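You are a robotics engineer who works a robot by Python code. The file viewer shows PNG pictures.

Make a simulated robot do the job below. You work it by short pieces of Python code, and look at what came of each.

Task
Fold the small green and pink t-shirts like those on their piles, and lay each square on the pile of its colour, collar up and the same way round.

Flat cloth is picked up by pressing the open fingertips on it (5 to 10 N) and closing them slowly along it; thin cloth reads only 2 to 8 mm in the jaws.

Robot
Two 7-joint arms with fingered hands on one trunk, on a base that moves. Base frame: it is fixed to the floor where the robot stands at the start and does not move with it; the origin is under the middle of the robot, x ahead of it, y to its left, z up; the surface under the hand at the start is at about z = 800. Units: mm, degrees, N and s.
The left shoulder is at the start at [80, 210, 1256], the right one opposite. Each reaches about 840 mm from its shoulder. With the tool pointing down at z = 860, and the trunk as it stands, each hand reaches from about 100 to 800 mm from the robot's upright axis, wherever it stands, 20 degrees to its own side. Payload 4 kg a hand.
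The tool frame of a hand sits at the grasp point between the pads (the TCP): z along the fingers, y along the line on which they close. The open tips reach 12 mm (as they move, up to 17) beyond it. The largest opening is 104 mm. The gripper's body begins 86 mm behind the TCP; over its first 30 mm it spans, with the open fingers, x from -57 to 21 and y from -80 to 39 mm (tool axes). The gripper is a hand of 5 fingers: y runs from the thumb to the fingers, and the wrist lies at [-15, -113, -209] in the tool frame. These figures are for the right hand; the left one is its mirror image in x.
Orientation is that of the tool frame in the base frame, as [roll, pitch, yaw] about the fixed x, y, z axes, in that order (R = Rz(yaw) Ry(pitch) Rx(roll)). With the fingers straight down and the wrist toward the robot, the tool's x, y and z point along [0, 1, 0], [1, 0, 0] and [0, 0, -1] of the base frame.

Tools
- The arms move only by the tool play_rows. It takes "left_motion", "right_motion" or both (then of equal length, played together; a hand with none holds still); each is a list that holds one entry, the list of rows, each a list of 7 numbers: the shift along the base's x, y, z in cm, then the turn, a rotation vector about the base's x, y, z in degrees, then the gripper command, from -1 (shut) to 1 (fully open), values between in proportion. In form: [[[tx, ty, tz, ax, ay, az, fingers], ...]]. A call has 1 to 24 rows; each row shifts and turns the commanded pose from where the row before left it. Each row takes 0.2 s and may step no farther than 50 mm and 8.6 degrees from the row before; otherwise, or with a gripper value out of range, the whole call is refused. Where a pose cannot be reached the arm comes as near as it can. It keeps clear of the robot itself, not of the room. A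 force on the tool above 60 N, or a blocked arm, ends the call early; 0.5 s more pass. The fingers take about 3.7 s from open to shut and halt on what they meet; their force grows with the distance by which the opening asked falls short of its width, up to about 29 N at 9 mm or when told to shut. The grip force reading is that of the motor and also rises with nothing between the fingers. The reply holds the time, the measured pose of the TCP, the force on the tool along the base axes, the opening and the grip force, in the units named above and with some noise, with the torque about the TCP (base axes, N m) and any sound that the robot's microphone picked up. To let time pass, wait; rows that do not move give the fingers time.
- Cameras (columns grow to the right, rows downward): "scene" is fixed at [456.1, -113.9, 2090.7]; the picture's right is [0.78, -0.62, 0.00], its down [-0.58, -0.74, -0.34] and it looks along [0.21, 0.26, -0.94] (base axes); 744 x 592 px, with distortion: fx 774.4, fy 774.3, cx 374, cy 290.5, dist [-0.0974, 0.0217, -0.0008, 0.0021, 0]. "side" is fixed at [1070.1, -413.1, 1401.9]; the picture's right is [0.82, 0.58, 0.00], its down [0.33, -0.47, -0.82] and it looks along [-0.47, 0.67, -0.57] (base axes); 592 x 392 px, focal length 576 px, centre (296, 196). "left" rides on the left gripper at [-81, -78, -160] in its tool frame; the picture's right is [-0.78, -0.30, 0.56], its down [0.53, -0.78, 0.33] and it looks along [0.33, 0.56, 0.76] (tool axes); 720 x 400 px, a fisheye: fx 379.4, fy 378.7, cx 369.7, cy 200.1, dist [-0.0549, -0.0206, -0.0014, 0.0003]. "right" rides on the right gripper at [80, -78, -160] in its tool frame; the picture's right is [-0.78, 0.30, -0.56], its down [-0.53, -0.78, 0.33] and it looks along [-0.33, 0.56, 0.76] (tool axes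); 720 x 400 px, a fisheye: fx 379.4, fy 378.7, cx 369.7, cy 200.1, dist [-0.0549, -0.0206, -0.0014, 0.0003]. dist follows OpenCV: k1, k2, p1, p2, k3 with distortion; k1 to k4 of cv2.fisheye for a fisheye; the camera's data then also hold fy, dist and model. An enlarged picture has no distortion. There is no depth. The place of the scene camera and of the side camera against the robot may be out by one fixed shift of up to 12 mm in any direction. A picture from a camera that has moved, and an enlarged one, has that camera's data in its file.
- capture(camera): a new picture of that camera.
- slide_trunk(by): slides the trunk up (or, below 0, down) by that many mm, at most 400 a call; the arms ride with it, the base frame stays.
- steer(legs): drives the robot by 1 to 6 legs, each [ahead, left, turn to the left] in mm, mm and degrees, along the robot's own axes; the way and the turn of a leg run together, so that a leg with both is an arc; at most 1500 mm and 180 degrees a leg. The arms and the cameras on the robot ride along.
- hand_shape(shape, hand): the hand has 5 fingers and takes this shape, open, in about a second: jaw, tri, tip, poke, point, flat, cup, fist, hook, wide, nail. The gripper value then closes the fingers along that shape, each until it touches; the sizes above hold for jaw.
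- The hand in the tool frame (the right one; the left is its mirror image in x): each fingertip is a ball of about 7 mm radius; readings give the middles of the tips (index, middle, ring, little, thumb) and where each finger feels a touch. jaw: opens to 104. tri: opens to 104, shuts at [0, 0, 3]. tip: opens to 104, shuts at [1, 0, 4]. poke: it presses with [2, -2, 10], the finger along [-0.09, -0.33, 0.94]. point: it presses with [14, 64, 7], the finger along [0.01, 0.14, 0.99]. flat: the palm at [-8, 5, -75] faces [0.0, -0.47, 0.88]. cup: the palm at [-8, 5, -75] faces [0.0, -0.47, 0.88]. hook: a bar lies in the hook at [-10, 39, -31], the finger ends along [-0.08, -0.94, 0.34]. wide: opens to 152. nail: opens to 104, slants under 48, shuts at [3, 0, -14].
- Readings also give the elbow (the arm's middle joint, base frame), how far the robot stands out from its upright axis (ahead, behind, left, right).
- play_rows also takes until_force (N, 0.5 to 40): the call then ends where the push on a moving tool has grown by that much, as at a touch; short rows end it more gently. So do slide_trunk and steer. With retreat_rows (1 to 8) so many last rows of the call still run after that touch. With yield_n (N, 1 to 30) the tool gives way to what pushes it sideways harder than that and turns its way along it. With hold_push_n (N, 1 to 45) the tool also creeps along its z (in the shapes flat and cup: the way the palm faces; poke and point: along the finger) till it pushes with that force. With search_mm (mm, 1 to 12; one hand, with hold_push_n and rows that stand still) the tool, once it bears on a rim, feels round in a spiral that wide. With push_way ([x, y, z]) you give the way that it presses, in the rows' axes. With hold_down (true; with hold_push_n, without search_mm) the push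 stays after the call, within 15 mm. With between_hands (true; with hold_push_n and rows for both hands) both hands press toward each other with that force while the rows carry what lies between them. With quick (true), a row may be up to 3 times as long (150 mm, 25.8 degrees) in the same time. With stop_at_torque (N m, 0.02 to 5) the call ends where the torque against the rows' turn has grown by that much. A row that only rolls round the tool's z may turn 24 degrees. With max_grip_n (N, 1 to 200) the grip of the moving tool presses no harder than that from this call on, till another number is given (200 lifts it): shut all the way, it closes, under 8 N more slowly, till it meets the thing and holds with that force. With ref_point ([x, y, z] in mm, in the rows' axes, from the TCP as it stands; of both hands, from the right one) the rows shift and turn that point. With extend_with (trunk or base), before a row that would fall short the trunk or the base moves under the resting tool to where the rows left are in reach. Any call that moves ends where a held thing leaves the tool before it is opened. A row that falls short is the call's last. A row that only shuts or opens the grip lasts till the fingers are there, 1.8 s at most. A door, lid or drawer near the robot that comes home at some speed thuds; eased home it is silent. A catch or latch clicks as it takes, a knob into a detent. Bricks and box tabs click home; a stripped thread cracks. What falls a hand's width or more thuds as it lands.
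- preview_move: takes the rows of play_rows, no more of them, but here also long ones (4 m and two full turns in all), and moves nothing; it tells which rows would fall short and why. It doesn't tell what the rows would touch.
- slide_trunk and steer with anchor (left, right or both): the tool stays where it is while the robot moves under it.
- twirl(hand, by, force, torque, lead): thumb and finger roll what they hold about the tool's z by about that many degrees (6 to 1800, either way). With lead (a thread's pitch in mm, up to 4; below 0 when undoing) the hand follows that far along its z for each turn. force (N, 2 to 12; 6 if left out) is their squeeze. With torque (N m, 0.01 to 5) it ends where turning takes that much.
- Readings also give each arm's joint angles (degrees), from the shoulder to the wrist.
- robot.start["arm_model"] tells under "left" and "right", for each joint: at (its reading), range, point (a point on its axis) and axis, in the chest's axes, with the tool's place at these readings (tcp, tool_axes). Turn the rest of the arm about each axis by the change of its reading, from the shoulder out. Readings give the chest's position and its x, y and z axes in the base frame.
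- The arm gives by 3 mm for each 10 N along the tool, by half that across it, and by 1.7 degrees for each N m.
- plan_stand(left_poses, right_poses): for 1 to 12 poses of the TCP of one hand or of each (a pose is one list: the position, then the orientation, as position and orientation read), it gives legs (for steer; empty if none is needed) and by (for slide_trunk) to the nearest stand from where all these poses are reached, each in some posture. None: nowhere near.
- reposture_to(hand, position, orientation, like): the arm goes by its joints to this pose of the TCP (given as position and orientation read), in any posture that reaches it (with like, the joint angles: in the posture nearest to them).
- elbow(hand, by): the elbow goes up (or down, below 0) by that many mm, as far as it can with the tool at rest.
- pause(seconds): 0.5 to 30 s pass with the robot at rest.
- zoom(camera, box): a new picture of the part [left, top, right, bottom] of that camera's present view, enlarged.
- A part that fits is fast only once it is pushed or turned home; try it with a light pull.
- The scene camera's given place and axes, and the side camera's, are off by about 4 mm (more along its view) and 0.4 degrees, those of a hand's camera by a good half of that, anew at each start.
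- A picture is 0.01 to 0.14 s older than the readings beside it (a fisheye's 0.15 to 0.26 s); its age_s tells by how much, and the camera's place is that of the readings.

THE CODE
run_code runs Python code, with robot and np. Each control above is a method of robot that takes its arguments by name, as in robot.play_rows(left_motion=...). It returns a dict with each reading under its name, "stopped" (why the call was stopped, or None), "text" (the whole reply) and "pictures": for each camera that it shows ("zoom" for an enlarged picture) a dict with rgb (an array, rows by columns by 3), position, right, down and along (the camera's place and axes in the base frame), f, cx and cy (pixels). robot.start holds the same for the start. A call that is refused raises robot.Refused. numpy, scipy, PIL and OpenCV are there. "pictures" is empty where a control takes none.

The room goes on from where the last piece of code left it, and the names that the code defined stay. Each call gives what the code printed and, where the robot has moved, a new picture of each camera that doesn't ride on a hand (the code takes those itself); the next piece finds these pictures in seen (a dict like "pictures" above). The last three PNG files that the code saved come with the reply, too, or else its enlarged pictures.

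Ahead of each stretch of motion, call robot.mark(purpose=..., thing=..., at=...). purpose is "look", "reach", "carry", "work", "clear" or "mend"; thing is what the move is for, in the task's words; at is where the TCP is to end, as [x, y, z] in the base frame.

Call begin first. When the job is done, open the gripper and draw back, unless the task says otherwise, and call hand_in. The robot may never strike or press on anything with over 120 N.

Request:
begin()

```text
The code runs in /workdir/runs/start0.
t: 0.0
left_position: [489.2, 244.0, 1074.4]
left_orientation: [-179.9, 0.1, 89.9]
left_ft_force: [0.0, 0.0, 0.0]
left_wrist_torque: [0.0, 0.0, 0.0]
left_width: 103.7
left_finger_force: 0.0
left_shape: jaw
left_fingertips: [[-5.4, 57.9, 3.0], [11.1, 58.4, 4.4], [27.7, 60.2, -0.6], [43.0, 56.9, -19.0], [0.2, -59.9, 2.7]]
left_joint angles: [55.2, 60.3, -59.0, 112.9, 45.2, -97.3, 32.5]
left_elbow: [212.0, 429.0, 1098.0]
right_position: [492.1, -141.5, 1026.0]
right_orientation: [-179.9, 0.1, 90.0]
right_ft_force: [0.0, 0.0, 0.0]
right_wrist_torque: [0.0, 0.0, 0.0]
right_width: 103.7
right_finger_force: 0.0
right_shape: jaw
right_fingertips: [[6.0, 58.1, 3.1], [-10.9, 58.5, 3.7], [-27.6, 59.3, 0.3], [-43.4, 57.1, -18.6], [0.4, -58.8, 1.2]]
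right_joint angles: [-48.9, 40.9, 48.9, 112.3, -28.1, -98.4, -17.6]
right_elbow: [191.0, -59.0, 1020.0]
trunk travel left (down, up): [-631.0, 209.0]
robot x, y, heading: [-1.0, 1.1, -0.1]
stands out: [570.0, 270.0, 510.0, 300.0]
chest position: [3.0, 1.2, 1255.4]
chest axes: [[1.0, 0.0, -0.0024], [0.0, 1.0, -0.001], [0.0024, 0.001, 1.0]]
at 0 s; pictures: scene, side
```

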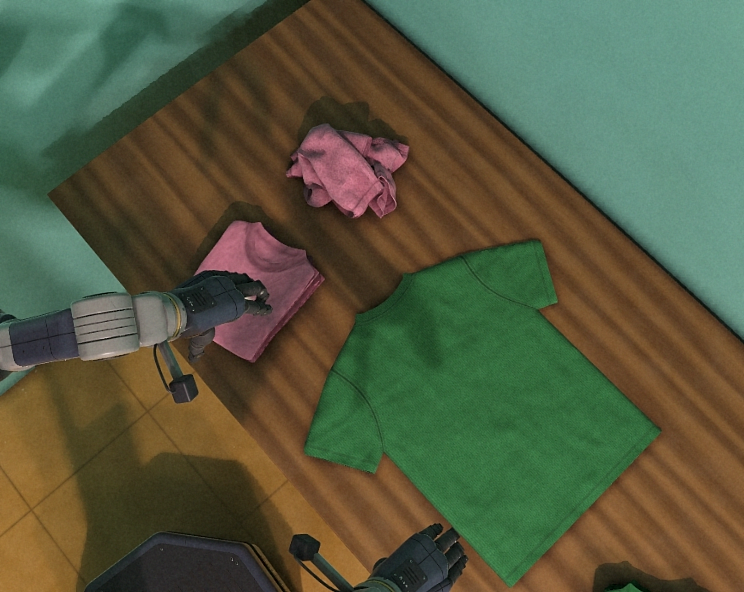

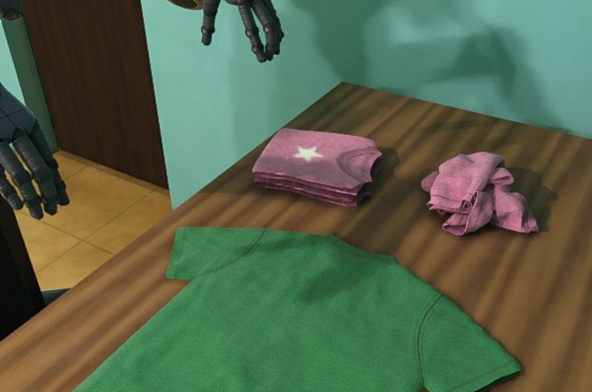

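```python
import cv2, json
from PIL import Image
print(robot.start.keys())
print(robot.start['arm_model'])
P={}
for c in ['scene','side','left','right']:
    r=robot.capture(camera=c)
    P[c]=r['pictures'][c]
    print(c,{k:v for k,v in P[c].items() if k!='rgb'})
Image.fromarray(P['left']['rgb']).save('l.png')
Image.fromarray(P['right']['rgb']).save('r.png')
Image.fromarray(P['scene']['rgb']).resize((1488,1184),Image.LANCZOS).save('s.png')
```

```text
dict_keys(['stopped', 'text', 't', 'left_position', 'left_orientation', 'left_ft_force', 'left_wrist_torque', 'left_width', 'left_finger_force', 'left_shape', 'left_fingertips', 'left_joint angles', 'left_elbow', 'right_position', 'right_orientation', 'right_ft_force', 'right_wrist_torque', 'right_width', 'right_finger_force', 'right_shape', 'right_fingertips', 'right_joint angles', 'right_elbow', 'trunk travel left (down, up)', 'robot x, y, heading', 'stands out', 'chest position', 'chest axes', 'pictures', 'arm_model'])
{'left': {'at': [55.17, 60.27, -58.96, 112.85, 45.17, -97.3, 32.54], 'range': [[-107.0, 107.0], [-66.0, 124.0], [-147.0, 147.0], [2.0, 147.0], [-164.0, 164.0], [-115.0, 115.0], [-172.0, 172.0]], 'point': [[76.8, 208.7, 70.5], [77.0, 208.8, 0.5], [121.7, 273.0, -44.0], [209.2, 428.4, -156.7], [249.9, 366.0, -92.9], [370.0, 256.9, 30.7], [412.3, 256.9, -25.0]], 'axis': [[-0.0024, -0.001, 1.0], [0.8209, -0.5711, 0.0014], [-0.4971, -0.7133, 0.494], [0.1824, -0.6425, -0.7443], [-0.5887, 0.5349, -0.6061], [-0.4299, -0.8421, -0.3256], [-0.6042, 0.0003, 0.7969]], 'slides': [False, False, False, False, False, False, False], 'tcp': [484.1, 241.9, -178.2], 'tool_axes': [[0.0015, 1.0, 0.0008], [1.0, -0.0016, 0.0029], [0.0029, 0.0008, -1.0]]}, 'right': {'at': [-48.92, 40.91, 48.95, 112.26, -28.15, -98.36, -17.61], 'range':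 [[-107.0, 107.0], [-66.0, 124.0], [-147.0, 147.0], [2.0, 147.0], [-164.0, 164.0], [-115.0, 115.0], [-172.0, 172.0]], 'point': [[76.8, -211.3, 70.1], [77.0, -211.2, 0.1], [115.9, -166.7, -67.8], [188.8, -60.5, -234.8], [237.7, -97.5, -158.3], [373.0, -158.7, -18.5], [415.3, -158.7, -74.2]], 'axis': [[0.0024, 0.001, -1.0], [0.7538, -0.6571, 0.0012], [0.4321, 0.4944, -0.7542], [0.1217, -0.8606, -0.4944], [0.6633, -0.3, 0.6856], [-0.241, -0.9529, -0.1839], [0.6045, 0.0008, -0.7966]], 'slides': [False, False, False, False, False, False, False], 'tcp': [487.2, -143.5, -227.3], 'tool_axes': [[0.0, 1.0, 0.001], [1.0, 0.0, 0.0034], [0.0034, 0.001, -1.0]]}}
scene {'position': array([ 456.1, -113.9, 2090.7]), 'right': array([ 0.7837, -0.6211,  0.    ]), 'down': array([-0.585 , -0.7382, -0.3361]), 'along': array([ 0.2087,  0.2634, -0.9418]), 'f': 774.4, 'cx': 374.0, 'cy': 290.5, 'fy': 774.3, 'dist': array([-0.0974,  0.0217, -0.0008,  0.0021,  0.    ]), 'model': 'radial', 'age_s': 0.071}
side {'position': array([1070.1, -413.1, 1401.9]), 'right': array([0.8181, 0.5751, 0.    ]), 'down': array([ 0.3284, -0.4672, -0.8209]), 'along': array([-0.4721,  0.6715, -0.5711]), 'f': 576.5, 'cx': 296.0, 'cy': 196.0, 'age_s': 0.088}
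left {'position': array([ 412.1,  164.6, 1234.3]), 'right': array([-0.298 , -0.7772, -0.5543]), 'down': array([-0.7768,  0.5349, -0.3324]), 'along': array([ 0.5549,  0.3315, -0.7631]), 'f': 379.4, 'cx': 369.7, 'cy': 200.1, 'fy': 378.7, 'dist': array([-0.0549, -0.0206, -0.0014,  0.0003]), 'model': 'fisheye', 'age_s': 0.231}
right {'position': array([ 414.3,  -61.2, 1185.7]), 'right': array([ 0.2971, -0.7746,  0.5583]), 'down': array([-0.7769, -0.5361, -0.3303]), 'along': array([ 0.5552, -0.3356, -0.761 ]), 'f': 379.4, 'cx': 369.7, 'cy': 200.1, 'fy': 378.7, 'dist': array([-0.0549, -0.0206, -0.0014,  0.0003]), 'model': 'fisheye', 'age_s': 0.204}
at 0 s; pictures: l.png, r.png, s.png
```

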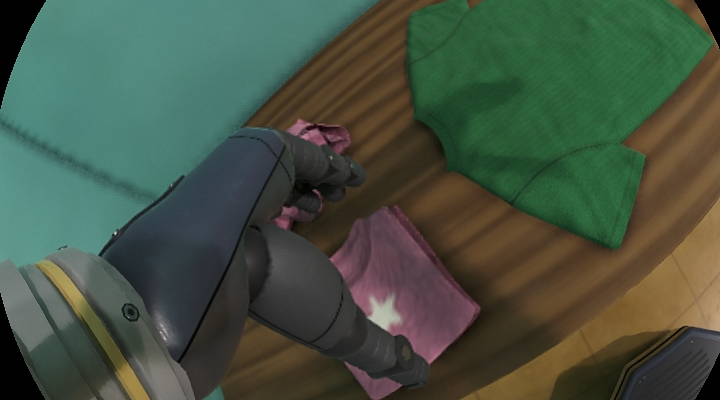

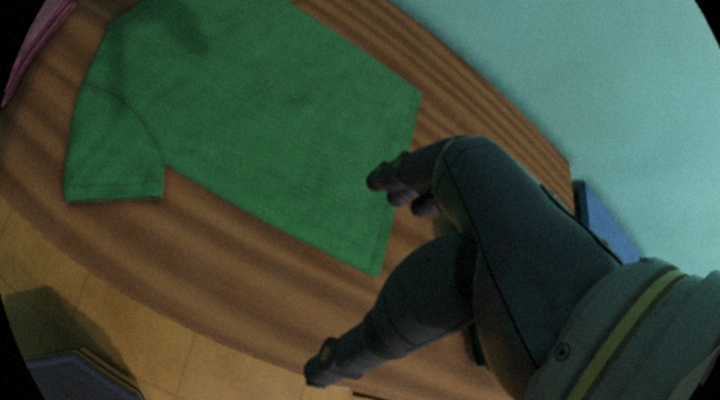

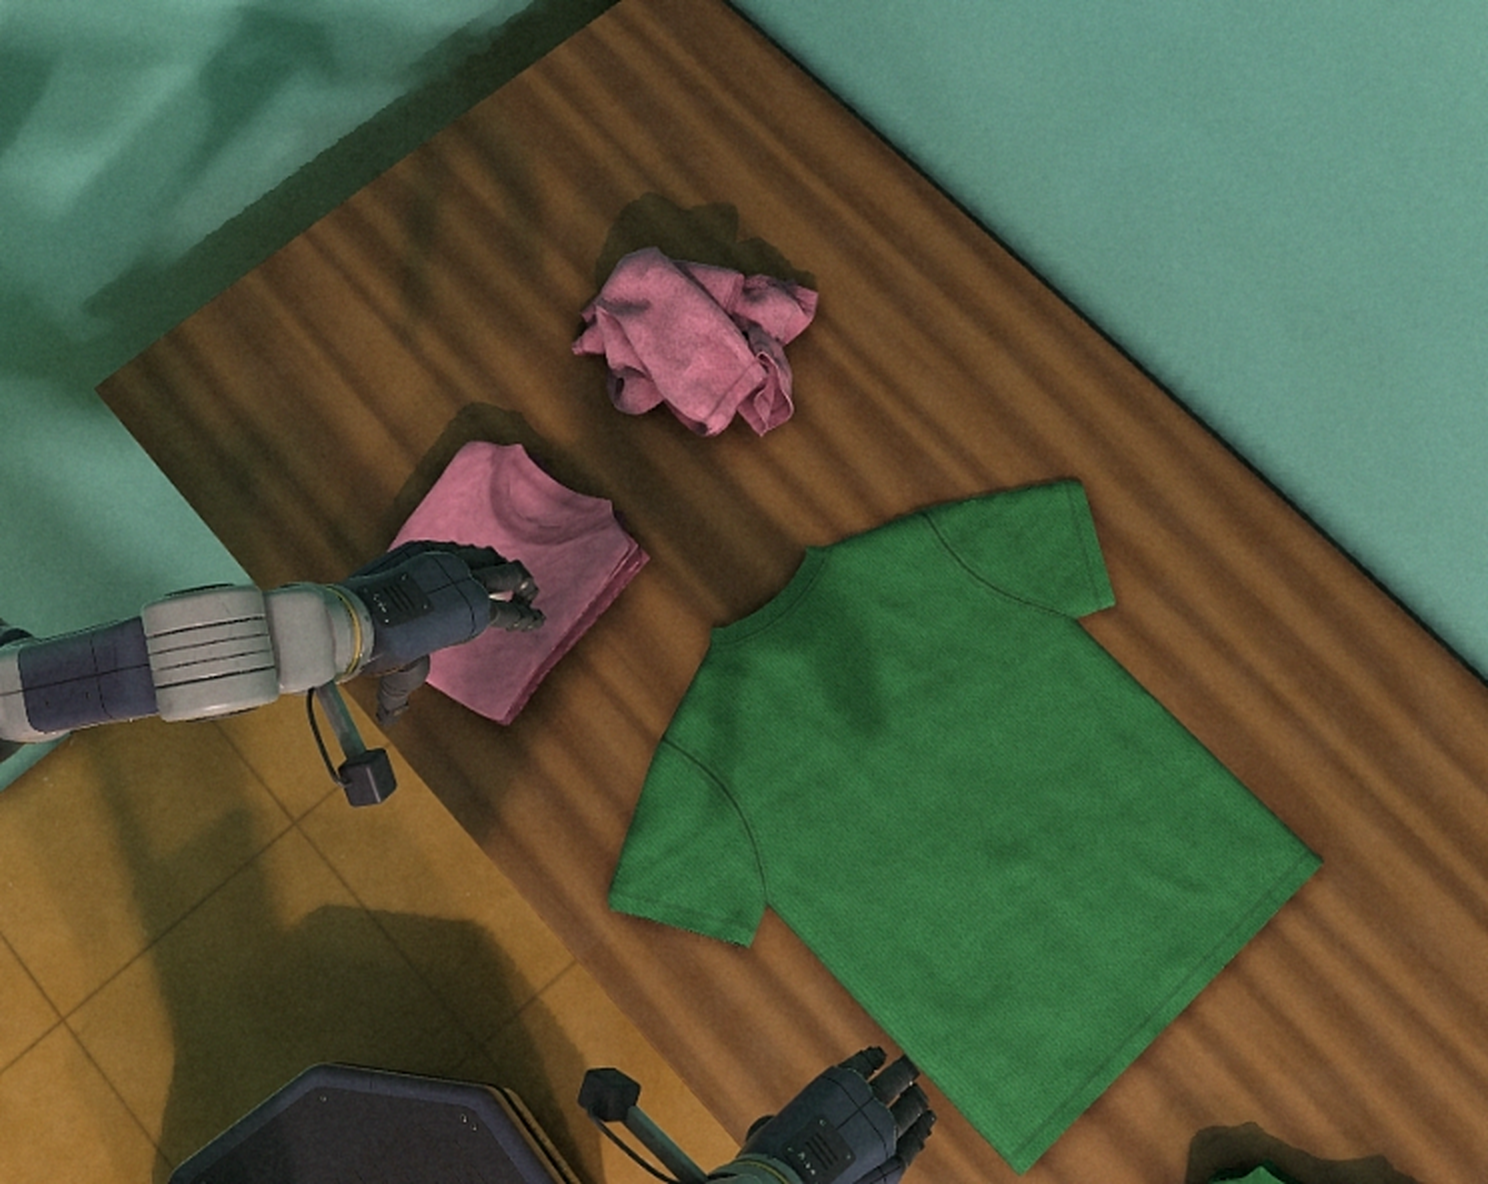

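```python
def proj(cam,X):
    X=np.asarray(X,float); d=X-np.asarray(cam['position'])
    x=d@np.asarray(cam['right']); y=d@np.asarray(cam['down']); z=d@np.asarray(cam['along'])
    f=cam['f']; fy=cam.get('fy',f); m=cam.get('model')
    if m=='fisheye':
        r=np.hypot(x,y); th=np.arctan2(r,z); k=cam['dist']
        td=th*(1+k[0]*th**2+k[1]*th**4+k[2]*th**6+k[3]*th**8)
        s=td/np.maximum(r,1e-9); u=f*x*s+cam['cx']; v=fy*y*s+cam['cy']
        bad=th>1.25
    else:
        zz=np.maximum(z,1e-6); a=x/zz;b=y/zz
        bad=(z<=0)
        if m=='radial':
            k1,k2,p1,p2,k3=cam['dist']; r2=a*a+b*b
            g=1+k1*r2+k2*r2**2+k3*r2**3
            a,b=a*g+2*p1*a*b+p2*(r2+2*a*a), b*g+p1*(r2+2*b*b)+2*p2*a*b
            bad=bad|(r2>1.2)
        u=f*a+cam['cx']; v=fy*b+cam['cy']
    u=np.where(bad,-1e4,u); v=np.where(bad,-1e4,v)
    return np.stack([u,v],-1)
def ray(cam,uv):
    f=cam['f']; fy=cam.get('fy',f); m=cam.get('model')
    K=np.array([[f,0,cam['cx']],[0,fy,cam['cy']],[0,0,1.]])
    p=np.array(uv,float).reshape(1,1,2)
    if m=='fisheye': n=cv2.fisheye.undistortPoints(p,K,np.array(cam['dist'],float))[0,0]
    elif m=='radial': n=cv2.undistortPoints(p,K,np.array(cam['dist'],float))[0,0]
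    else: n=np.array([(uv[0]-cam['cx'])/f,(uv[1]-cam['cy'])/fy])
    d=n[0]*np.asarray(cam['right'])+n[1]*np.asarray(cam['down'])+np.asarray(cam['along'])
    return d/np.linalg.norm(d)
def hit(cam,uv,z=800):
    d=ray(cam,uv); o=np.asarray(cam['position']); return o+d*(z-o[2])/d[2]
def tri(obs):
    A=np.zeros((3,3));b=np.zeros(3)
    for cam,uv in obs:
        d=ray(cam,uv);M=np.eye(3)-np.outer(d,d);A+=M;b+=M@np.asarray(cam['position'])
    X=np.linalg.solve(A,b)
    res=[np.linalg.norm(np.cross(X-np.asarray(c['position']),ray(c,uv))) for c,uv in obs]
    return X,res
def ortho(cam,xr=(300,1200),yr=(-900,900),z=800,s=0.8,grid=100,name=None,gain=1.0):
    # picture: up = +x, left = +y
    W=int((yr[1]-yr[0])*s);H=int((xr[1]-xr[0])*s)
    yy=yr[1]-(np.arange(W)+.5)/s; xx=xr[1]-(np.arange(H)+.5)/s
    Y,X=np.meshgrid(yy,xx); uv=proj(cam,np.stack([X,Y,np.full_like(X,z)],-1)).astype(np.float32)
    im=cv2.remap(np.ascontiguousarray(cam['rgb']),uv[...,0],uv[...,1],cv2.INTER_CUBIC)
    im=np.clip(im.astype(float)*gain,0,255).astype(np.uint8)
    if grid:
        ov=im.copy()
        for x in range(int(np.ceil(xr[0]/grid))*grid,int(xr[1])+1,grid):
            v=int((xr[1]-x)*s); cv2.line(ov,(0,v),(W,v),(255,255,255),1)
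        for y in range(int(np.ceil(yr[0]/grid))*grid,int(yr[1])+1,grid):
            u=int((yr[1]-y)*s); cv2.line(ov,(u,0),(u,H),(255,255,255),1)
        im=cv2.addWeighted(ov,.25,im,.75,0)
        for x in range(int(np.ceil(xr[0]/grid))*grid,int(xr[1])+1,grid):
            v=int((xr[1]-x)*s); cv2.putText(im,str(x),(2,v-2),0,.4,(255,255,0),1)
        for y in range(int(np.ceil(yr[0]/grid))*grid,int(yr[1])+1,grid):
            u=int((yr[1]-y)*s); cv2.putText(im,str(y),(u+2,12),0,.4,(255,255,0),1)
    if name: Image.fromarray(im).save(name)
    return im
ortho(P['scene'],name='o1.png');ortho(P['right'],name='o2.png',gain=1.6,yr=(-1200,600));ortho(P['side'],name='o3.png')
```

```text
at 0 s; pictures: o1.png, o2.png, o3.png
```

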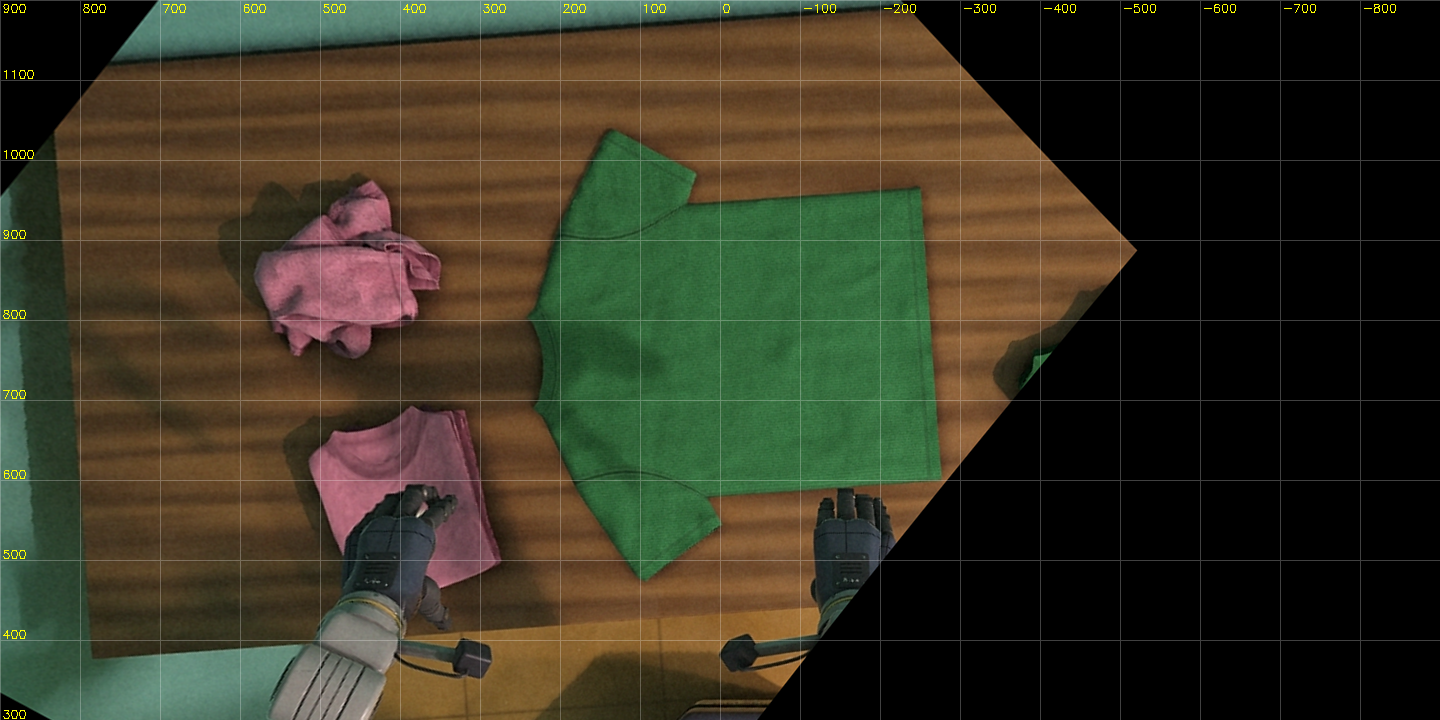

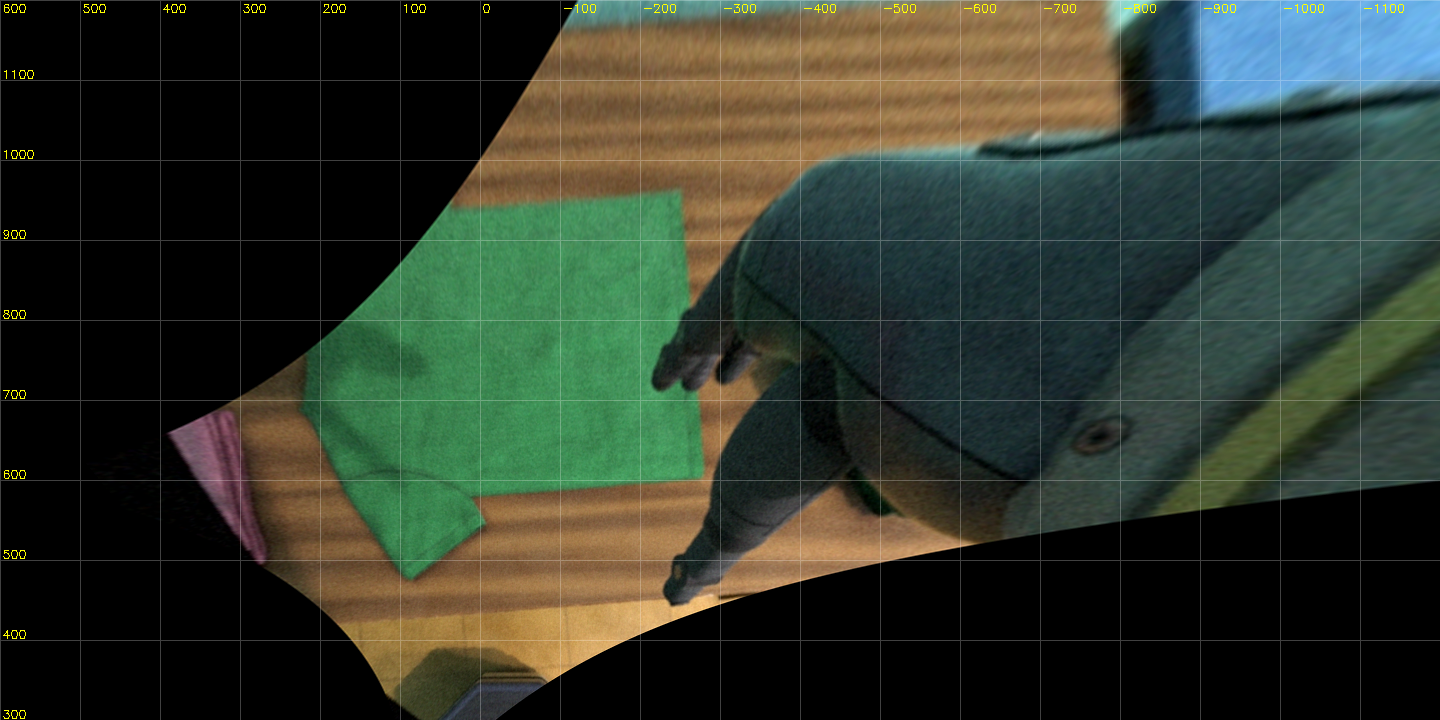

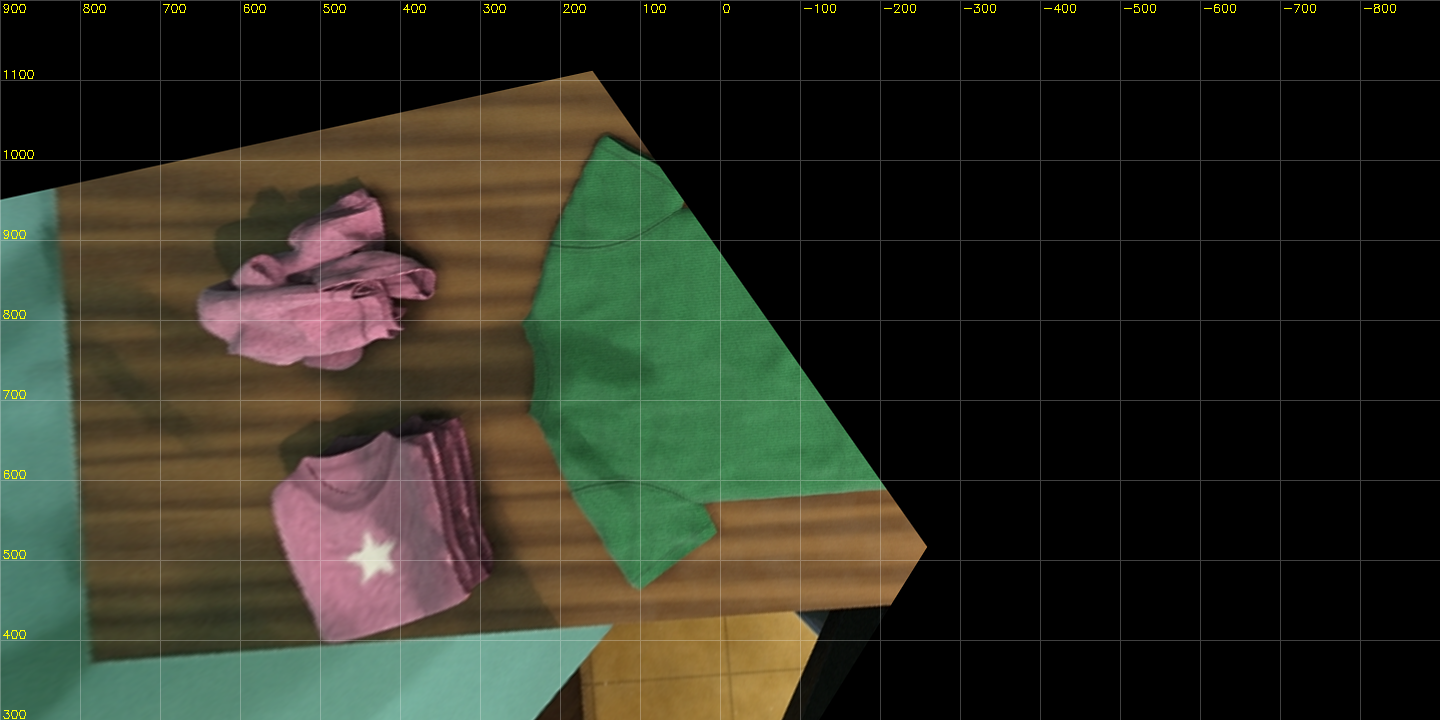

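```python
z1=robot.zoom(camera='side',box=[240,110,400,220])['pictures']['zoom']
z2=robot.zoom(camera='scene',box=[180,205,340,375])['pictures']['zoom']
z3=robot.zoom(camera='left',box=[320,190,500,400])['pictures']['zoom']
print(z1['rgb'].shape,z2['rgb'].shape,z3['rgb'].shape)
```

```text
(392, 592, 3) (590, 744, 3) (720, 720, 3)
at 0 s; pictures: 006_zoom.png, 007_zoom.png, 008_zoom.png
```

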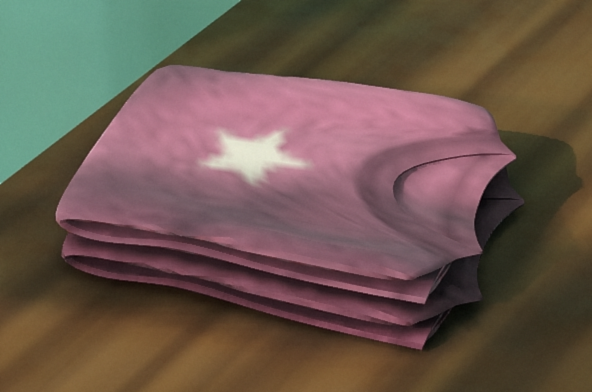

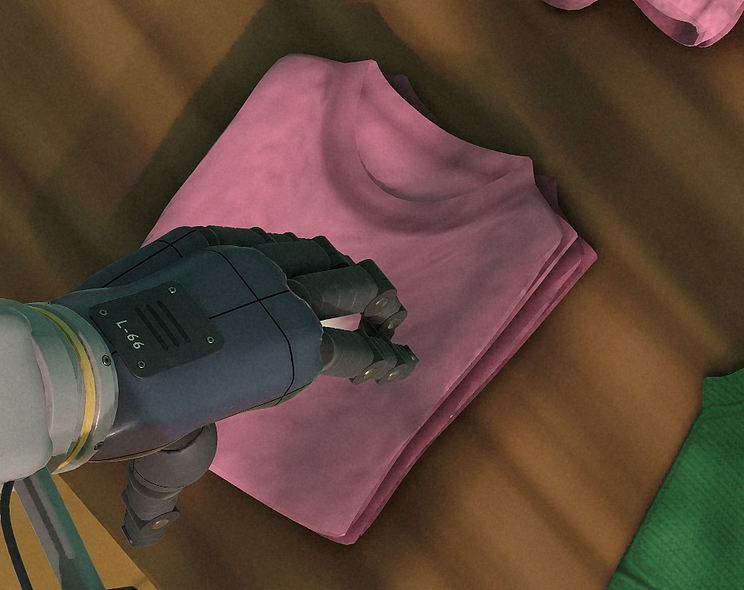

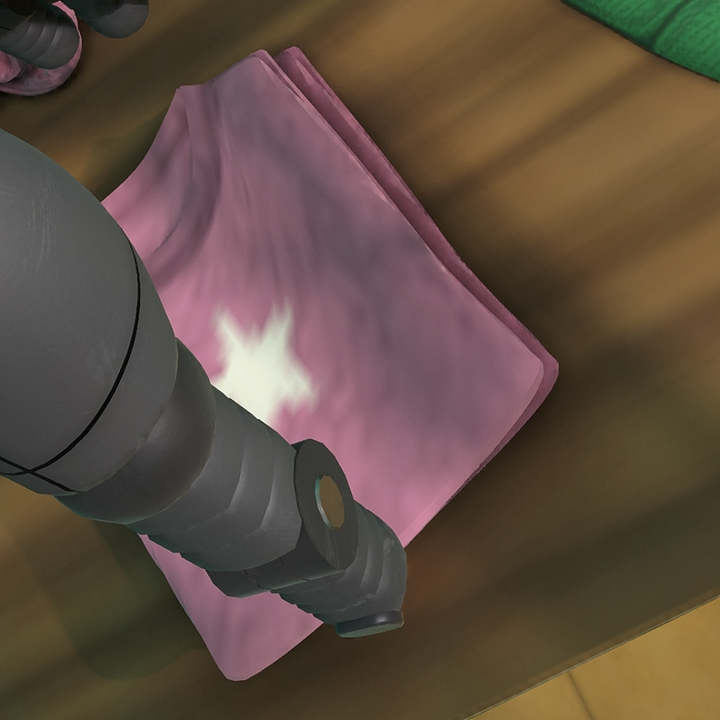

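```python
import time
np.set_printoptions(precision=1,suppress=True)
# pink pile top corners: side zoom, scene zoom, left zoom
print('collar R',tri([(z1,(479,253)),(z2,(531,157)),(z3,(179,87))]))
print('collar L',tri([(z1,(516,156)),(z2,(374,60))]))
print('shoulder R',tri([(z1,(410,279)),(z2,(561,222)),(z3,(254,57))]))
print('bottom R',tri([(z1,(58,217)),(z2,(343,535)),(z3,(540,370))]))
print('bottom L',tri([(z1,(165,66)),(z3,(235,680))]))
print('shoulder L',tri([(z1,(482,106)),(z2,(285,56))]))
print('low corner',tri([(z1,(423,349)),(z2,(597,256)),(z3,(297,47))]))
S=P['scene']
g=dict(nearcuffTop=(609,905),nearcuffBot=(750,946),nearpit=(768,902),nearhem=(1024,1174),farhem=(1323,860),farpit=(1077,617),farcuffBot=(1114,605),farcuffTop=(1078,480),farsh=(926,513),farneck=(806,548),nearneck=(711,629),nearsh=(661,740))
G={k:hit(S,(v[0]/2-.25,v[1]/2-.25),802) for k,v in g.items()}
for k in G: print(k,G[k])
print('cuff',tri([(S,(304.5,452.5)),(P['side'],(167,278)),(P['left'],(620,249)),(P['right'],(65,201))]))
print('base',tri([(S,(161,533)),(P['left'],(686,327))]), tri([(S,(245,543)),(P['right'],(72,349))]))
for z in (100,200,300): print(hit(S,(161,533),z),hit(S,(245,543),z))
print('edge',hit(S,(48,194)),hit(S,(372,572)))
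zz=robot.zoom(camera='right',box=[280,300,520,400])
zz=robot.zoom(camera='side',box=[0,150,240,392])
zz=robot.zoom(camera='scene',box=[270,100,430,230])
```

```text
collar R (array([686.2, 368.2, 836.7]), [np.float64(0.9242373594013009), np.float64(2.2640535465288187), np.float64(1.6496078262590397)])
collar L (array([655.2, 464.5, 835.5]), [np.float64(0.5027725618754727), np.float64(0.5027725618754301)])
shoulder R (array([674. , 325.7, 841. ]), [np.float64(3.654920609701946), np.float64(5.6160678272828495), np.float64(2.570078755520997)])
bottom R (array([497.1, 266.7, 841.4]), [np.float64(0.10556406244707771), np.float64(0.4880644209285233), np.float64(0.42822486931612164)])
bottom L (array([448.1, 423.7, 842.9]), [np.float64(1.9153055666082506), np.float64(1.9153055666081897)])
shoulder L (array([619.3, 491.2, 842.6]), [np.float64(0.8071924158269966), np.float64(0.8071924158268964)])
low corner (array([685.9, 314.6, 808.8]), [np.float64(0.2577056907432265), np.float64(1.6153598046398236), np.float64(1.4695260232471798)])
nearcuffTop [474.8  95.6 802. ]
nearcuffBot [545.5  -2.8 802. ]
nearpit [579.5  16.2 802. ]
nearhem [ 603.2 -277.5  802. ]
farhem [ 965.6 -249.   802. ]
farpit [947.3  41.1 802. ]
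farcuffBot [980.6  28.9 802. ]
farcuffTop [1036.8  137.4  802. ]
farsh [907.2 198.7 802. ]
farneck [801.5 239.5 802. ]
nearneck [688.6 232.3 802. ]
nearsh [593.8 180.3 802. ]
cuff (array([478.5,  87.4, 737.4]), [np.float64(18.051403013167878), np.float64(34.75880188709148), np.float64(10.42897244931615), np.float64(23.003805831207355)])
base (array([312.8,  98.6, 999.3]), [np.float64(61.797929327783855), np.float64(61.79792932778383)]) (array([243.8, 109.6, 192.7]), [np.float64(0.5599067913904827), np.float64(0.559906791390462)])
[ 80.4 269.5 100. ] [233.8 121.  100. ]
[ 99.2 250.2 200. ] [245.  109.2 200. ]
[118.1 230.9 300. ] [256.2  97.4 300. ]
edge [378.5 782.4 800. ] [ 444.9 -122.3  800. ]
at 0 s; pictures: 009_zoom.png, 010_zoom.png, 011_zoom.png
```

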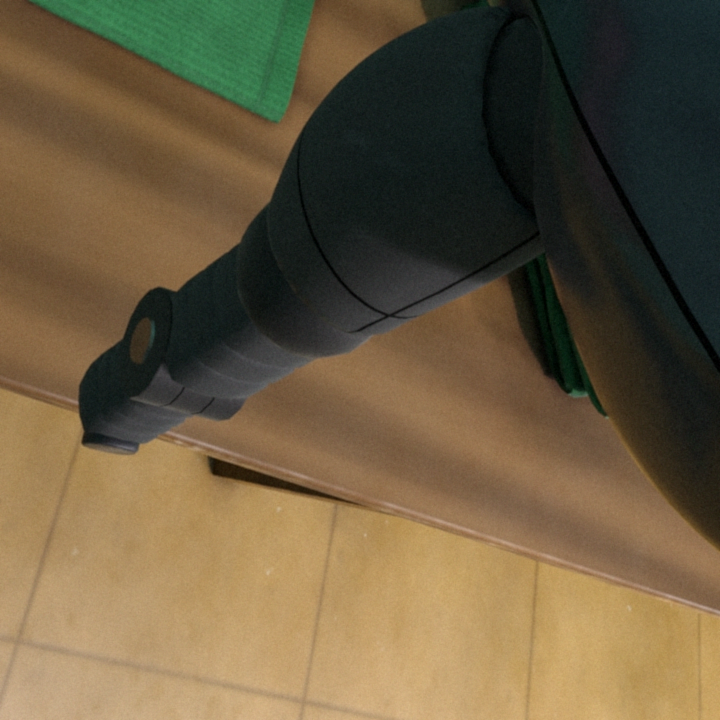

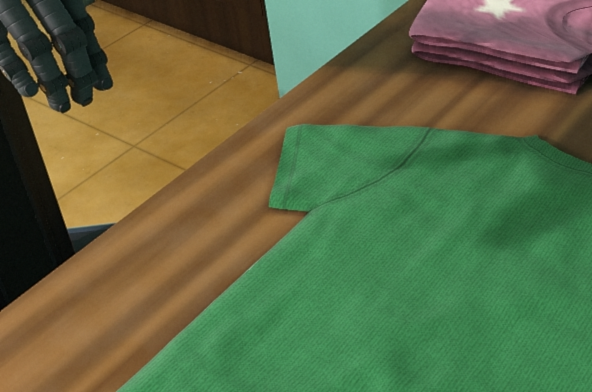

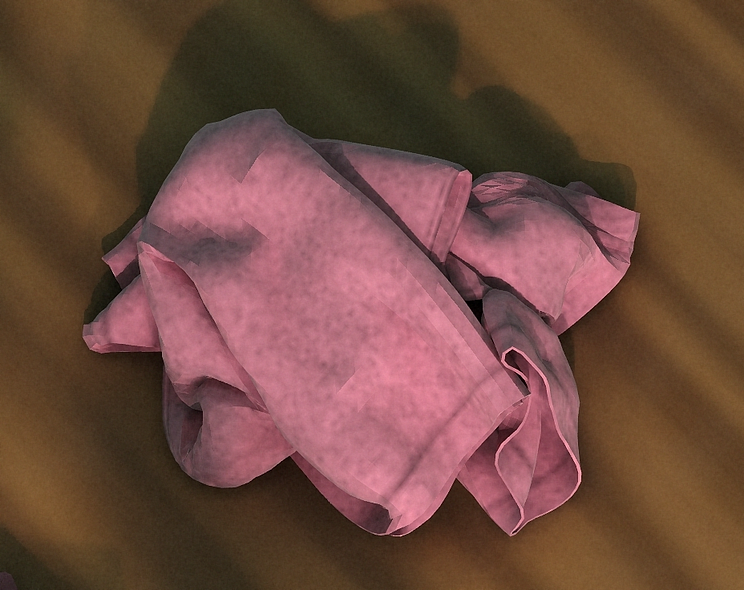

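```python
from scipy.spatial.transform import Rotation as Rot
zz=robot.zoom(camera='side',box=[0,60,200,340])
zz=robot.zoom(camera='scene',box=[60,480,330,592])
O=np.array([784.4,-263.3]); U=np.array([-0.0787,0.9969]); V=np.array([0.9969,0.0787])
def sh(a,b,z=800): return np.array([*(O+a*U+b*V),z])
L=[list(sh(372,b,z))+[180,0,94.5] for b,z in[(-245,800),(45,815),(245,800),(-45,815),(100,950)]]
R=[list(sh(25,b,z))+[180,0,94.5] for b,z in[(-150,800),(-45,815),(150,800),(45,815),(100,880)]]
L=[[float(x) for x in l] for l in L];R=[[float(x) for x in l] for l in R]
print(robot.plan_stand(left_poses=L,right_poses=R)['text'])
print(robot.plan_stand(left_poses=L[:2],right_poses=R[:2])['text'])
for uv in [(45,303),(30,270),(10,215)]:
    d=ray(P['side'],uv);o=P['side']['position']
    print([o+d*(y-o[1])/d[1] for y in (0,50,80,100)])
```

```text
legs: [[375.0, 75.0, 0.0]]
by: -100.0
legs: [[150.0, -75.0, 0.0]]
by: -100.0
[array([122.2,   0. , 508.2]), array([  7.4,  50. , 400. ]), array([-61.4,  80. , 335.1]), array([-107.3,  100. ,  291.8])]
[array([106.6,   0. , 594.7]), array([-10. ,  50. , 496.9]), array([-80. ,  80. , 438.3]), array([-126.7,  100. ,  399.2])]
[array([104. ,   0. , 735.5]), array([-12.9,  50. , 654.8]), array([-83. ,  80. , 606.5]), array([-129.8,  100. ,  574.2])]
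at 0 s; pictures: scene, side, 012_zoom.png, 013_zoom.png
```

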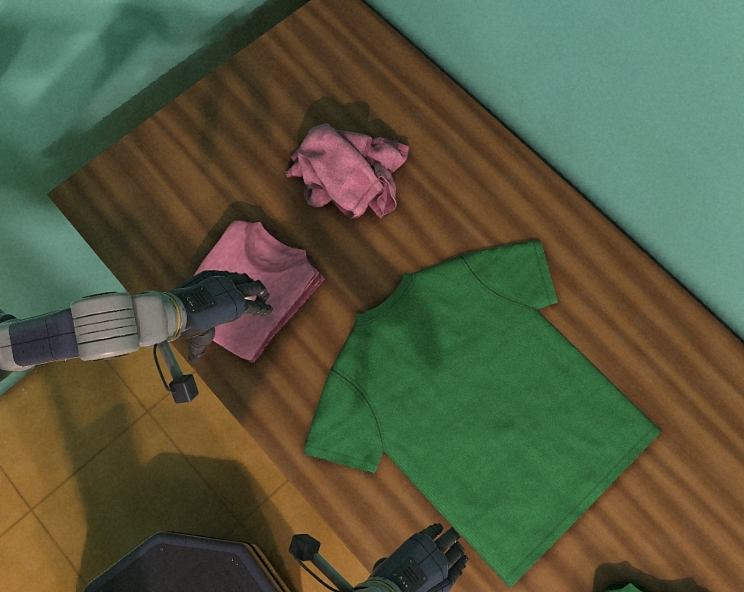

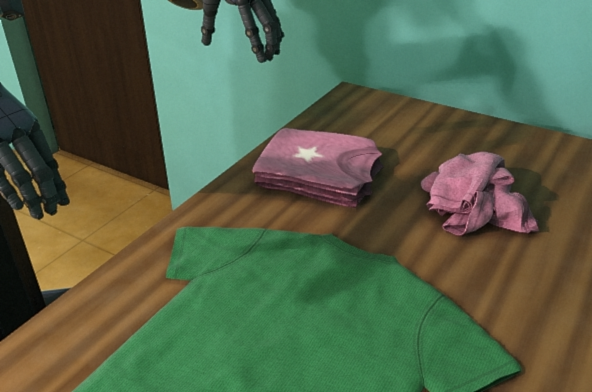

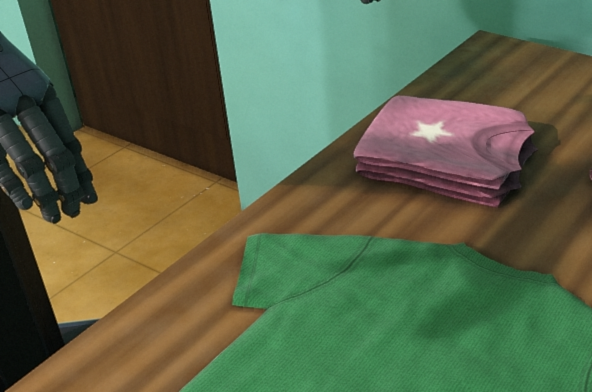

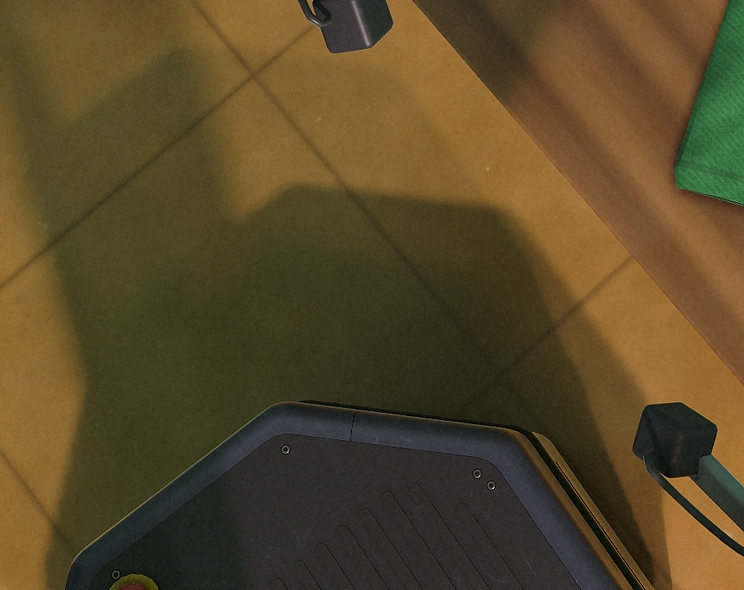

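```python
from scipy.optimize import least_squares
from scipy.spatial.transform import Slerp
AM=robot.start['arm_model']
def fk(side,q):
    m=AM[side]; Rm=np.eye(3); t=np.zeros(3); pts=[]
    for i in range(7):
        p=np.array(m['point'][i]);a=np.array(m['axis'][i]);a=a/np.linalg.norm(a)
        pts.append(Rm@p+t)
        Ri=Rot.from_rotvec(a*np.radians(q[i]-m['at'][i])).as_matrix()
        t=t+Rm@(p-Ri@p); Rm=Rm@Ri
    T=np.array(m['tool_axes']).T
    return Rm@np.array(m['tcp'])+t, Rm@T, pts
def Rz(d): return Rot.from_euler('z',d,degrees=True).as_matrix()
R0=np.array([[0,1,0],[1,0,0],[0,0,-1.]]).T
def ori(yaw=0,pitch=0,roll=0):
    # yaw: heading of thumb->fingers; pitch>0: fingers lean ahead (wrist back); roll>0: fingers lean to the left
    return Rz(yaw)@Rot.from_euler('y',-pitch,degrees=True).as_matrix()@Rot.from_euler('x',roll,degrees=True).as_matrix()@R0
def ik(side,p,Rt,base,q0=None,w=0.02):
    # base=(x,y,heading,chest z)
    B=Rz(base[2]); c=np.array([base[0],base[1],base[3]])+B@np.array([4,0,0])
    pl=B.T@(np.asarray(p)-c); Rl=B.T@Rt
    rg=np.array(AM[side]['range']); q0=np.array(AM[side]['at'] if q0 is None else q0,float)
    q0=np.clip(q0,rg[:,0]+2.1,rg[:,1]-2.1)
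    def f(q):
        a,b,_=fk(side,q)
        return np.r_[a-pl,4*np.degrees(Rot.from_matrix(b@Rl.T).as_rotvec()),w*(q-q0)]
    s=least_squares(f,q0,bounds=(rg[:,0]+2,rg[:,1]-2),max_nfev=60)
    el=B@fk(side,s.x)[2][3]+c
    return s.x,np.linalg.norm(s.fun[:6]),el
def wristdist(side,p,Rt,base):
    B=Rz(base[2]); c=np.array([base[0],base[1],base[3]])+B@np.array([4,0,0])
    s=c+B@np.array([77,210 if side=='left' else -210,0])
    w=np.asarray(p)+Rt@np.array([15 if side=='left' else -15,-113,-209])
    return np.linalg.norm(w-s)
for base in [(250,-40,4.5,1156),(290,-40,4.5,1200),(290,-40,4.5,1256),(160,-40,4.5,1256)]:
    print(base)
    for side,pts in (('left',[sh(372,-245),sh(372,-100,950),sh(372,45,815),sh(372,245),sh(372,100,950)]),('right',[sh(25,-155),sh(25,-45,815),sh(25,155)])):
        for p in pts:
            q,e,el=ik(side,p,ori(4.5),base)
            print(side,p,q,round(e,1),el,round(wristdist(side,p,ori(4.5),base)))
```

```text
(250, -40, 4.5, 1156)
left [510.9  88.3 800. ] [  58.7   49.4 -140.9  136.2   -8.2  -96.1   92.2] 0.0 [410.9 392.5 973.2] 187
left [655.4  99.7 950. ] [  34.8   55.7  -68.8  126.    31.  -110.9   59.3] 0.0 [491.6 343.6 982.1] 238
left [800.  111.1 815. ] [ 32.5  47.6 -73.8  89.4  20.  -75.5  46.8] 0.0 [477.4 321.2 950.8] 399
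left [999.4 126.8 800. ] [ -2.5  71.8 -59.6  13.9  43.9 -43.9  21. ] 0.1 [ 595.7  201.7 1053.9] 591
left [854.8 115.4 950. ] [ 23.4  68.2 -61.8  81.2  36.2 -85.4  42.6] 0.0 [ 549.5  319.1 1037.3] 430
right [ 627.9 -250.6  800. ] [-30.1 -19.5  36.5 128.3  12.3 -75.1  -0.1] 0.0 [ 246.5 -299.6  878.3] 226
right [ 737.6 -241.9  815. ] [-46.5  18.5  64.9 110.6  -3.5 -83.6 -23.2] 0.0 [ 388.8 -164.7  869.1] 309
right [ 937.  -226.2  800. ] [-18.5  51.1  50.4  59.9 -21.5 -63.  -26.5] 0.0 [ 549.2 -141.7  958.3] 500
(290, -40, 4.5, 1200)
left [510.9  88.3 800. ] [  23.6   60.6 -145.   130.5    5.5 -102.1  130.4] 15.8 [ 586.9  311.7 1068.1] 212
left [655.4  99.7 950. ] [  43.7   45.1  -83.1  132.9   19.  -108.3   59.4] 0.0 [480.8 345.1 987.6] 204
left [800.  111.1 815. ] [ 40.5  38.5 -81.5  94.1  12.  -72.6  47.6] 0.0 [471.3 319.3 964.3] 380
left [999.4 126.8 800. ] [  6.3  62.3 -64.2  32.1  35.5 -46.   31.9] 0.0 [ 608.2  241.5 1054. ] 566
left [854.8 115.4 950. ] [ 28.8  59.6 -66.3  91.   30.4 -85.4  45.7] 0.0 [ 557.7  329.7 1042.5] 393
right [ 627.9 -250.6  800. ] [-23.9 -33.9  25.  127.   10.8 -58.7   4.7] 0.0 [ 223.3 -323.3  960.9] 233
right [ 737.6 -241.9  815. ] [-41.4  -4.7  48.6 113.2   7.4 -73.3  -5.7] 0.0 [ 351.  -260.6  902.1] 298
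right [ 937.  -226.2  800. ] [-23.9  41.9  53.9  67.2 -16.4 -61.  -28.1] 0.0 [ 548.7 -138.5  969.5] 478
(290, -40, 4.5, 1256)
left [510.9  88.3 800. ] [  23.6   54.3 -145.   119.1    4.6  -97.1  127.7] 31.0 [ 572.7  304.2 1095.5] 264
left [655.4  99.7 950. ] [  55.7   41.4 -101.4  129.1    9.9  -95.8   60.9] 0.0 [ 438.1  359.1 1034.4] 222
left [800.  111.1 815. ] [ 41.9  33.2 -84.2  86.8   6.7 -63.7  47.6] 0.0 [ 452.7  306.1 1004.7] 409
left [999.4 126.8 800. ] [ -0.3  60.7 -63.4  17.6  38.7 -35.3  28.4] 0.1 [ 610.1  211.2 1102.7] 587
left [854.8 115.4 950. ] [ 30.4  53.  -70.4  88.5  24.7 -78.5  45.6] 0.0 [ 537.2  324.7 1071. ] 402
right [ 627.9 -250.6  800. ] [-24.8 -35.1  22.  116.9   8.2 -47.3   7. ] 0.0 [ 220.6 -329.2 1020.8] 281
right [ 737.6 -241.9  815. ] [-39.1  -9.7  42.8 105.1   8.2 -61.1  -2.7] 0.0 [ 331.7 -278.8  962.7] 334
right [ 937.  -226.2  800. ] [-22.2  39.3  54.6  59.  -14.3 -51.6 -28.9] 0.0 [ 542.3 -148.1 1017. ] 503
(160, -40, 4.5, 1256)
left [510.9  88.3 800. ] [  63.7   41.2 -132.1  109.9   -7.2  -71.5   80.5] 0.0 [ 288.2  373.1 1039.9] 312
left [655.4  99.7 950. ] [ 36.3  46.6 -76.4 103.9  19.1 -86.4  50.6] 0.0 [ 374.7  329.9 1047.5] 339
left [800.  111.1 815. ] [ 16.2  50.6 -69.6  52.8  22.4 -50.9  43.9] 0.0 [ 430.9  272.5 1061.1] 520
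left [999.4 126.8 800. ] [ -6.2  65.6 -63.5   4.   45.1 -21.6  23.6] 93.8 [ 494.6  184.7 1125. ] 707
left [854.8 115.4 950. ] [ 12.1  66.7 -63.3  49.6  34.9 -62.1  35.5] 0.0 [ 480.2  269.2 1130.1] 529
right [ 627.9 -250.6  800. ] [-41.1  -4.9  48.8  99.1   8.8 -59.3  -8.5] 0.0 [ 220.  -261.2  958.3] 359
right [ 737.6 -241.9  815. ] [-33.1  27.6  60.3  79.5  -6.5 -60.8 -29.7] 0.0 [ 350.6 -150.5  986.1] 436
right [ 937.  -226.2  800. ] [  3.5  64.2  42.4   4.  -33.8 -28.4 -11.5] 17.7 [ 521.  -226.1 1112.8] 620
at 0 s; pictures: none, as the robot has not moved
```

```python
ST={}
def upd(r):
    global ST
    for k,v in r.items():
        if k not in('pictures','text'): ST[k]=v
    return r
upd(robot.start)
def pose(side): return np.array(ST[side+'_position'],float), Rot.from_euler('xyz',ST[side+'_orientation'],degrees=True).as_matrix()
def basepose():
    b=ST['robot x, y, heading']; return (b[0],b[1],b[2],ST['chest position'][2])
def brief(r=None,tips=False):
    if r is not None and r.get('stopped'): print('STOPPED',r['stopped'])
    for s in('left','right'):
        print(s,ST[s+'_position'],ST[s+'_orientation'],'F',ST[s+'_ft_force'],'w',ST[s+'_width'],'g',ST[s+'_finger_force'],'el',ST[s+'_elbow'])
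        if tips: print('   ',ST[s+'_fingertips'],ST[s+'_joint angles'])
    print('t',ST['t'],'base',basepose())
G_={'left':1.0,'right':1.0}
def gw(w): return float(np.clip(w/52-1,-1,1))
from scipy.interpolate import CubicSpline, PchipInterpolator
def dense(start,wps,n=400):
    # wps: list of (p,R) ; smooth curve, parameter by waypoint-weighted length
    ps=[start[0]]+[np.asarray(w[0],float) for w in wps]; Rs=[start[1]]+[w[1] for w in wps]
    return np.array(ps),Rot.from_matrix(np.array(Rs))
def plan(left=None,right=None,gl=None,gr=None,step=40,astep=7,n=None,start=None,ease=True):
    H={s:w for s,w in(('left',left),('right',right)) if w}
    D={s:dense(start[s] if start else pose(s),w) for s,w in H.items()}
    m=len(next(iter(H.values())))
    seg=np.zeros(m)
    for s,(ps,Rs) in D.items():
        assert len(ps)==m+1
        seg=np.maximum(seg,np.maximum(np.linalg.norm(np.diff(ps,axis=0),axis=1)/step,np.degrees((Rs[1:]*Rs[:-1].inv()).magnitude())/astep))
    T=np.r_[0,np.cumsum(np.maximum(seg,1e-3))]
    N=n or max(2,int(np.ceil(T[-1]+(1.5 if ease else 0))))
    while True:
        v=np.ones(N)
        if ease and N>=4: v[[0,-1]]=.45; v[[1,-2]]=.85
        tt=np.r_[0,np.cumsum(v)]/v.sum()*T[-1]; tt[-1]=T[-1]
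        out={};ok=True;PP={}
        for s,(ps,Rs) in D.items():
            pp=PchipInterpolator(T,ps)(tt) if m>1 else ps[0]+np.outer(tt/T[-1],ps[1]-ps[0])
            rr=Slerp(T,Rs)(tt); dp=np.diff(pp,axis=0); dr=np.degrees((rr[1:]*rr[:-1].inv()).as_rotvec())
            if np.linalg.norm(dp,axis=1).max()>49 or np.linalg.norm(dr,axis=1).max()>8.4: ok=False
            g=gl if s=='left' else gr
            g=G_[s] if g is None else g
            gs=[g(i/(N-1)) if callable(g) else g for i in range(N)]
            out[s+'_motion']=[[[float(x) for x in(*(dp[i]/10),*dr[i],gs[i])] for i in range(N)]]
            PP[s]=(pp,rr)
        if ok: break
        N+=1
    global LASTP; LASTP=PP
    return out
def play(rows,**kw):
    N=len(next(iter(rows.values()))[0]); r=None
    nch=int(np.ceil(N/24)); sz=int(np.ceil(N/nch))
    for i in range(0,N,sz):
        part={k:[v[0][i:i+sz]] for k,v in rows.items()}
        r=upd(robot.play_rows(**part,**kw))
        for k,v in part.items(): G_[k.split('_')[0]]=v[0][-1][6]
        if r['stopped']: print('STOPPED',r['stopped']);break
    return r
def prev(rows):
    N=len(next(iter(rows.values()))[0])
    if N>24:
        k=int(np.ceil(N/24)); rr={}
        for key,v in rows.items():
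            o=[]
            for i in range(0,N,k):
                ch=np.array(v[0][i:i+k]); R_=Rot.identity()
                for c in ch: R_=Rot.from_rotvec(np.radians(c[3:6]))*R_
                o.append([float(x) for x in(*ch[:,:3].sum(0),*np.degrees(R_.as_rotvec()),ch[-1,6])])
            rr[key]=[o]
        rows=rr
    print(N,'rows:',robot.preview_move(**rows)['text'])
def cap(c): 
    P[c]=robot.capture(camera=c)['pictures'][c]; return P[c]
def save(cam,name,k=1,gain=1):
    im=Image.fromarray(np.clip(cam['rgb'].astype(float)*gain,0,255).astype(np.uint8))
    if k!=1: im=im.resize((int(im.width*k),int(im.height*k)),Image.LANCZOS)
    im.save(name)
def mark(purpose,thing,at): robot.mark(purpose=purpose,thing=thing,at=[float(x) for x in at])
def handcam(side,p,Rt):
    c=dict(P[side]); sx=-1 if side=='left' else 1
    c['position']=np.asarray(p)+Rt@np.array([80*sx,-78,-160])
    c['right']=Rt@np.array([-.7746,.2971*sx,-.5583*sx]);c['down']=Rt@np.array([-.5361*sx,-.7769,.3303]);c['along']=Rt@np.array([-.3356*sx,.5552,.761])
    return c
P0=dict(P)
for p,yw in [((610,-240,1020),-55),((590,-250,1020),-45),((590,-260,1020),-65)]:
    c=handcam('right',p,ori(yw)); print(yw,proj(c,[[760,-390,840],[560,-490,840],[640,-670,840],[850,-570,840]]).round().tolist())
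mark('reach','green t-shirt',sh(372,-245))
r=upd(robot.steer(legs=[[140,-40,4.5]])); print(r['text'])
```

```text
-55 [[309.0, 125.0], [439.0, 243.0], [476.0, 156.0], [377.0, 54.0]]
-45 [[323.0, 127.0], [438.0, 264.0], [489.0, 186.0], [401.0, 73.0]]
-65 [[258.0, 106.0], [409.0, 207.0], [439.0, 112.0], [323.0, 22.0]]
t: 2.0
left_position: [608.9, 246.8, 1074.6]
left_orientation: [-179.8, 0.1, 94.4]
left_ft_force: [-1.0, 0.3, -0.2]
left_wrist_torque: [-0.04, -0.04, -0.02]
left_width: 103.7
left_finger_force: 0.2
left_shape: jaw
left_fingertips: [[-5.4, 57.9, 3.0], [11.1, 58.4, 4.4], [27.7, 60.2, -0.6], [43.0, 56.9, -19.0], [0.2, -59.9, 2.7]]
left_joint angles: [55.2, 60.3, -58.9, 112.9, 45.3, -97.4, 32.5]
left_elbow: [318.0, 410.0, 1098.0]
right_position: [642.4, -136.9, 1026.0]
right_orientation: [-179.9, 0.1, 94.5]
right_ft_force: [0.3, -0.2, 0.2]
right_wrist_torque: [0.04, 0.25, 0.02]
right_width: 103.7
right_finger_force: 0.1
right_shape: jaw
right_fingertips: [[6.0, 58.1, 3.1], [-10.9, 58.5, 3.7], [-27.6, 59.3, 0.3], [-43.4, 57.1, -18.6], [0.4, -58.8, 1.2]]
right_joint angles: [-48.9, 41.0, 48.9, 112.2, -28.3, -98.4, -17.6]
right_elbow: [336.0, -79.0, 1020.0]
trunk travel left (down, up): [-631.0, 209.0]
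robot x, y, heading: [144.0, -35.7, 4.4]
stands out: [570.0, 270.0, 510.0, 300.0]
chest position: [143.6, -33.1, 1255.4]
chest axes: [[0.9969, 0.0781, -0.0027], [-0.0781, 0.9969, -0.0009], [0.0026, 0.0011, 1.0]]
at 2 s; pictures: scene, side
```

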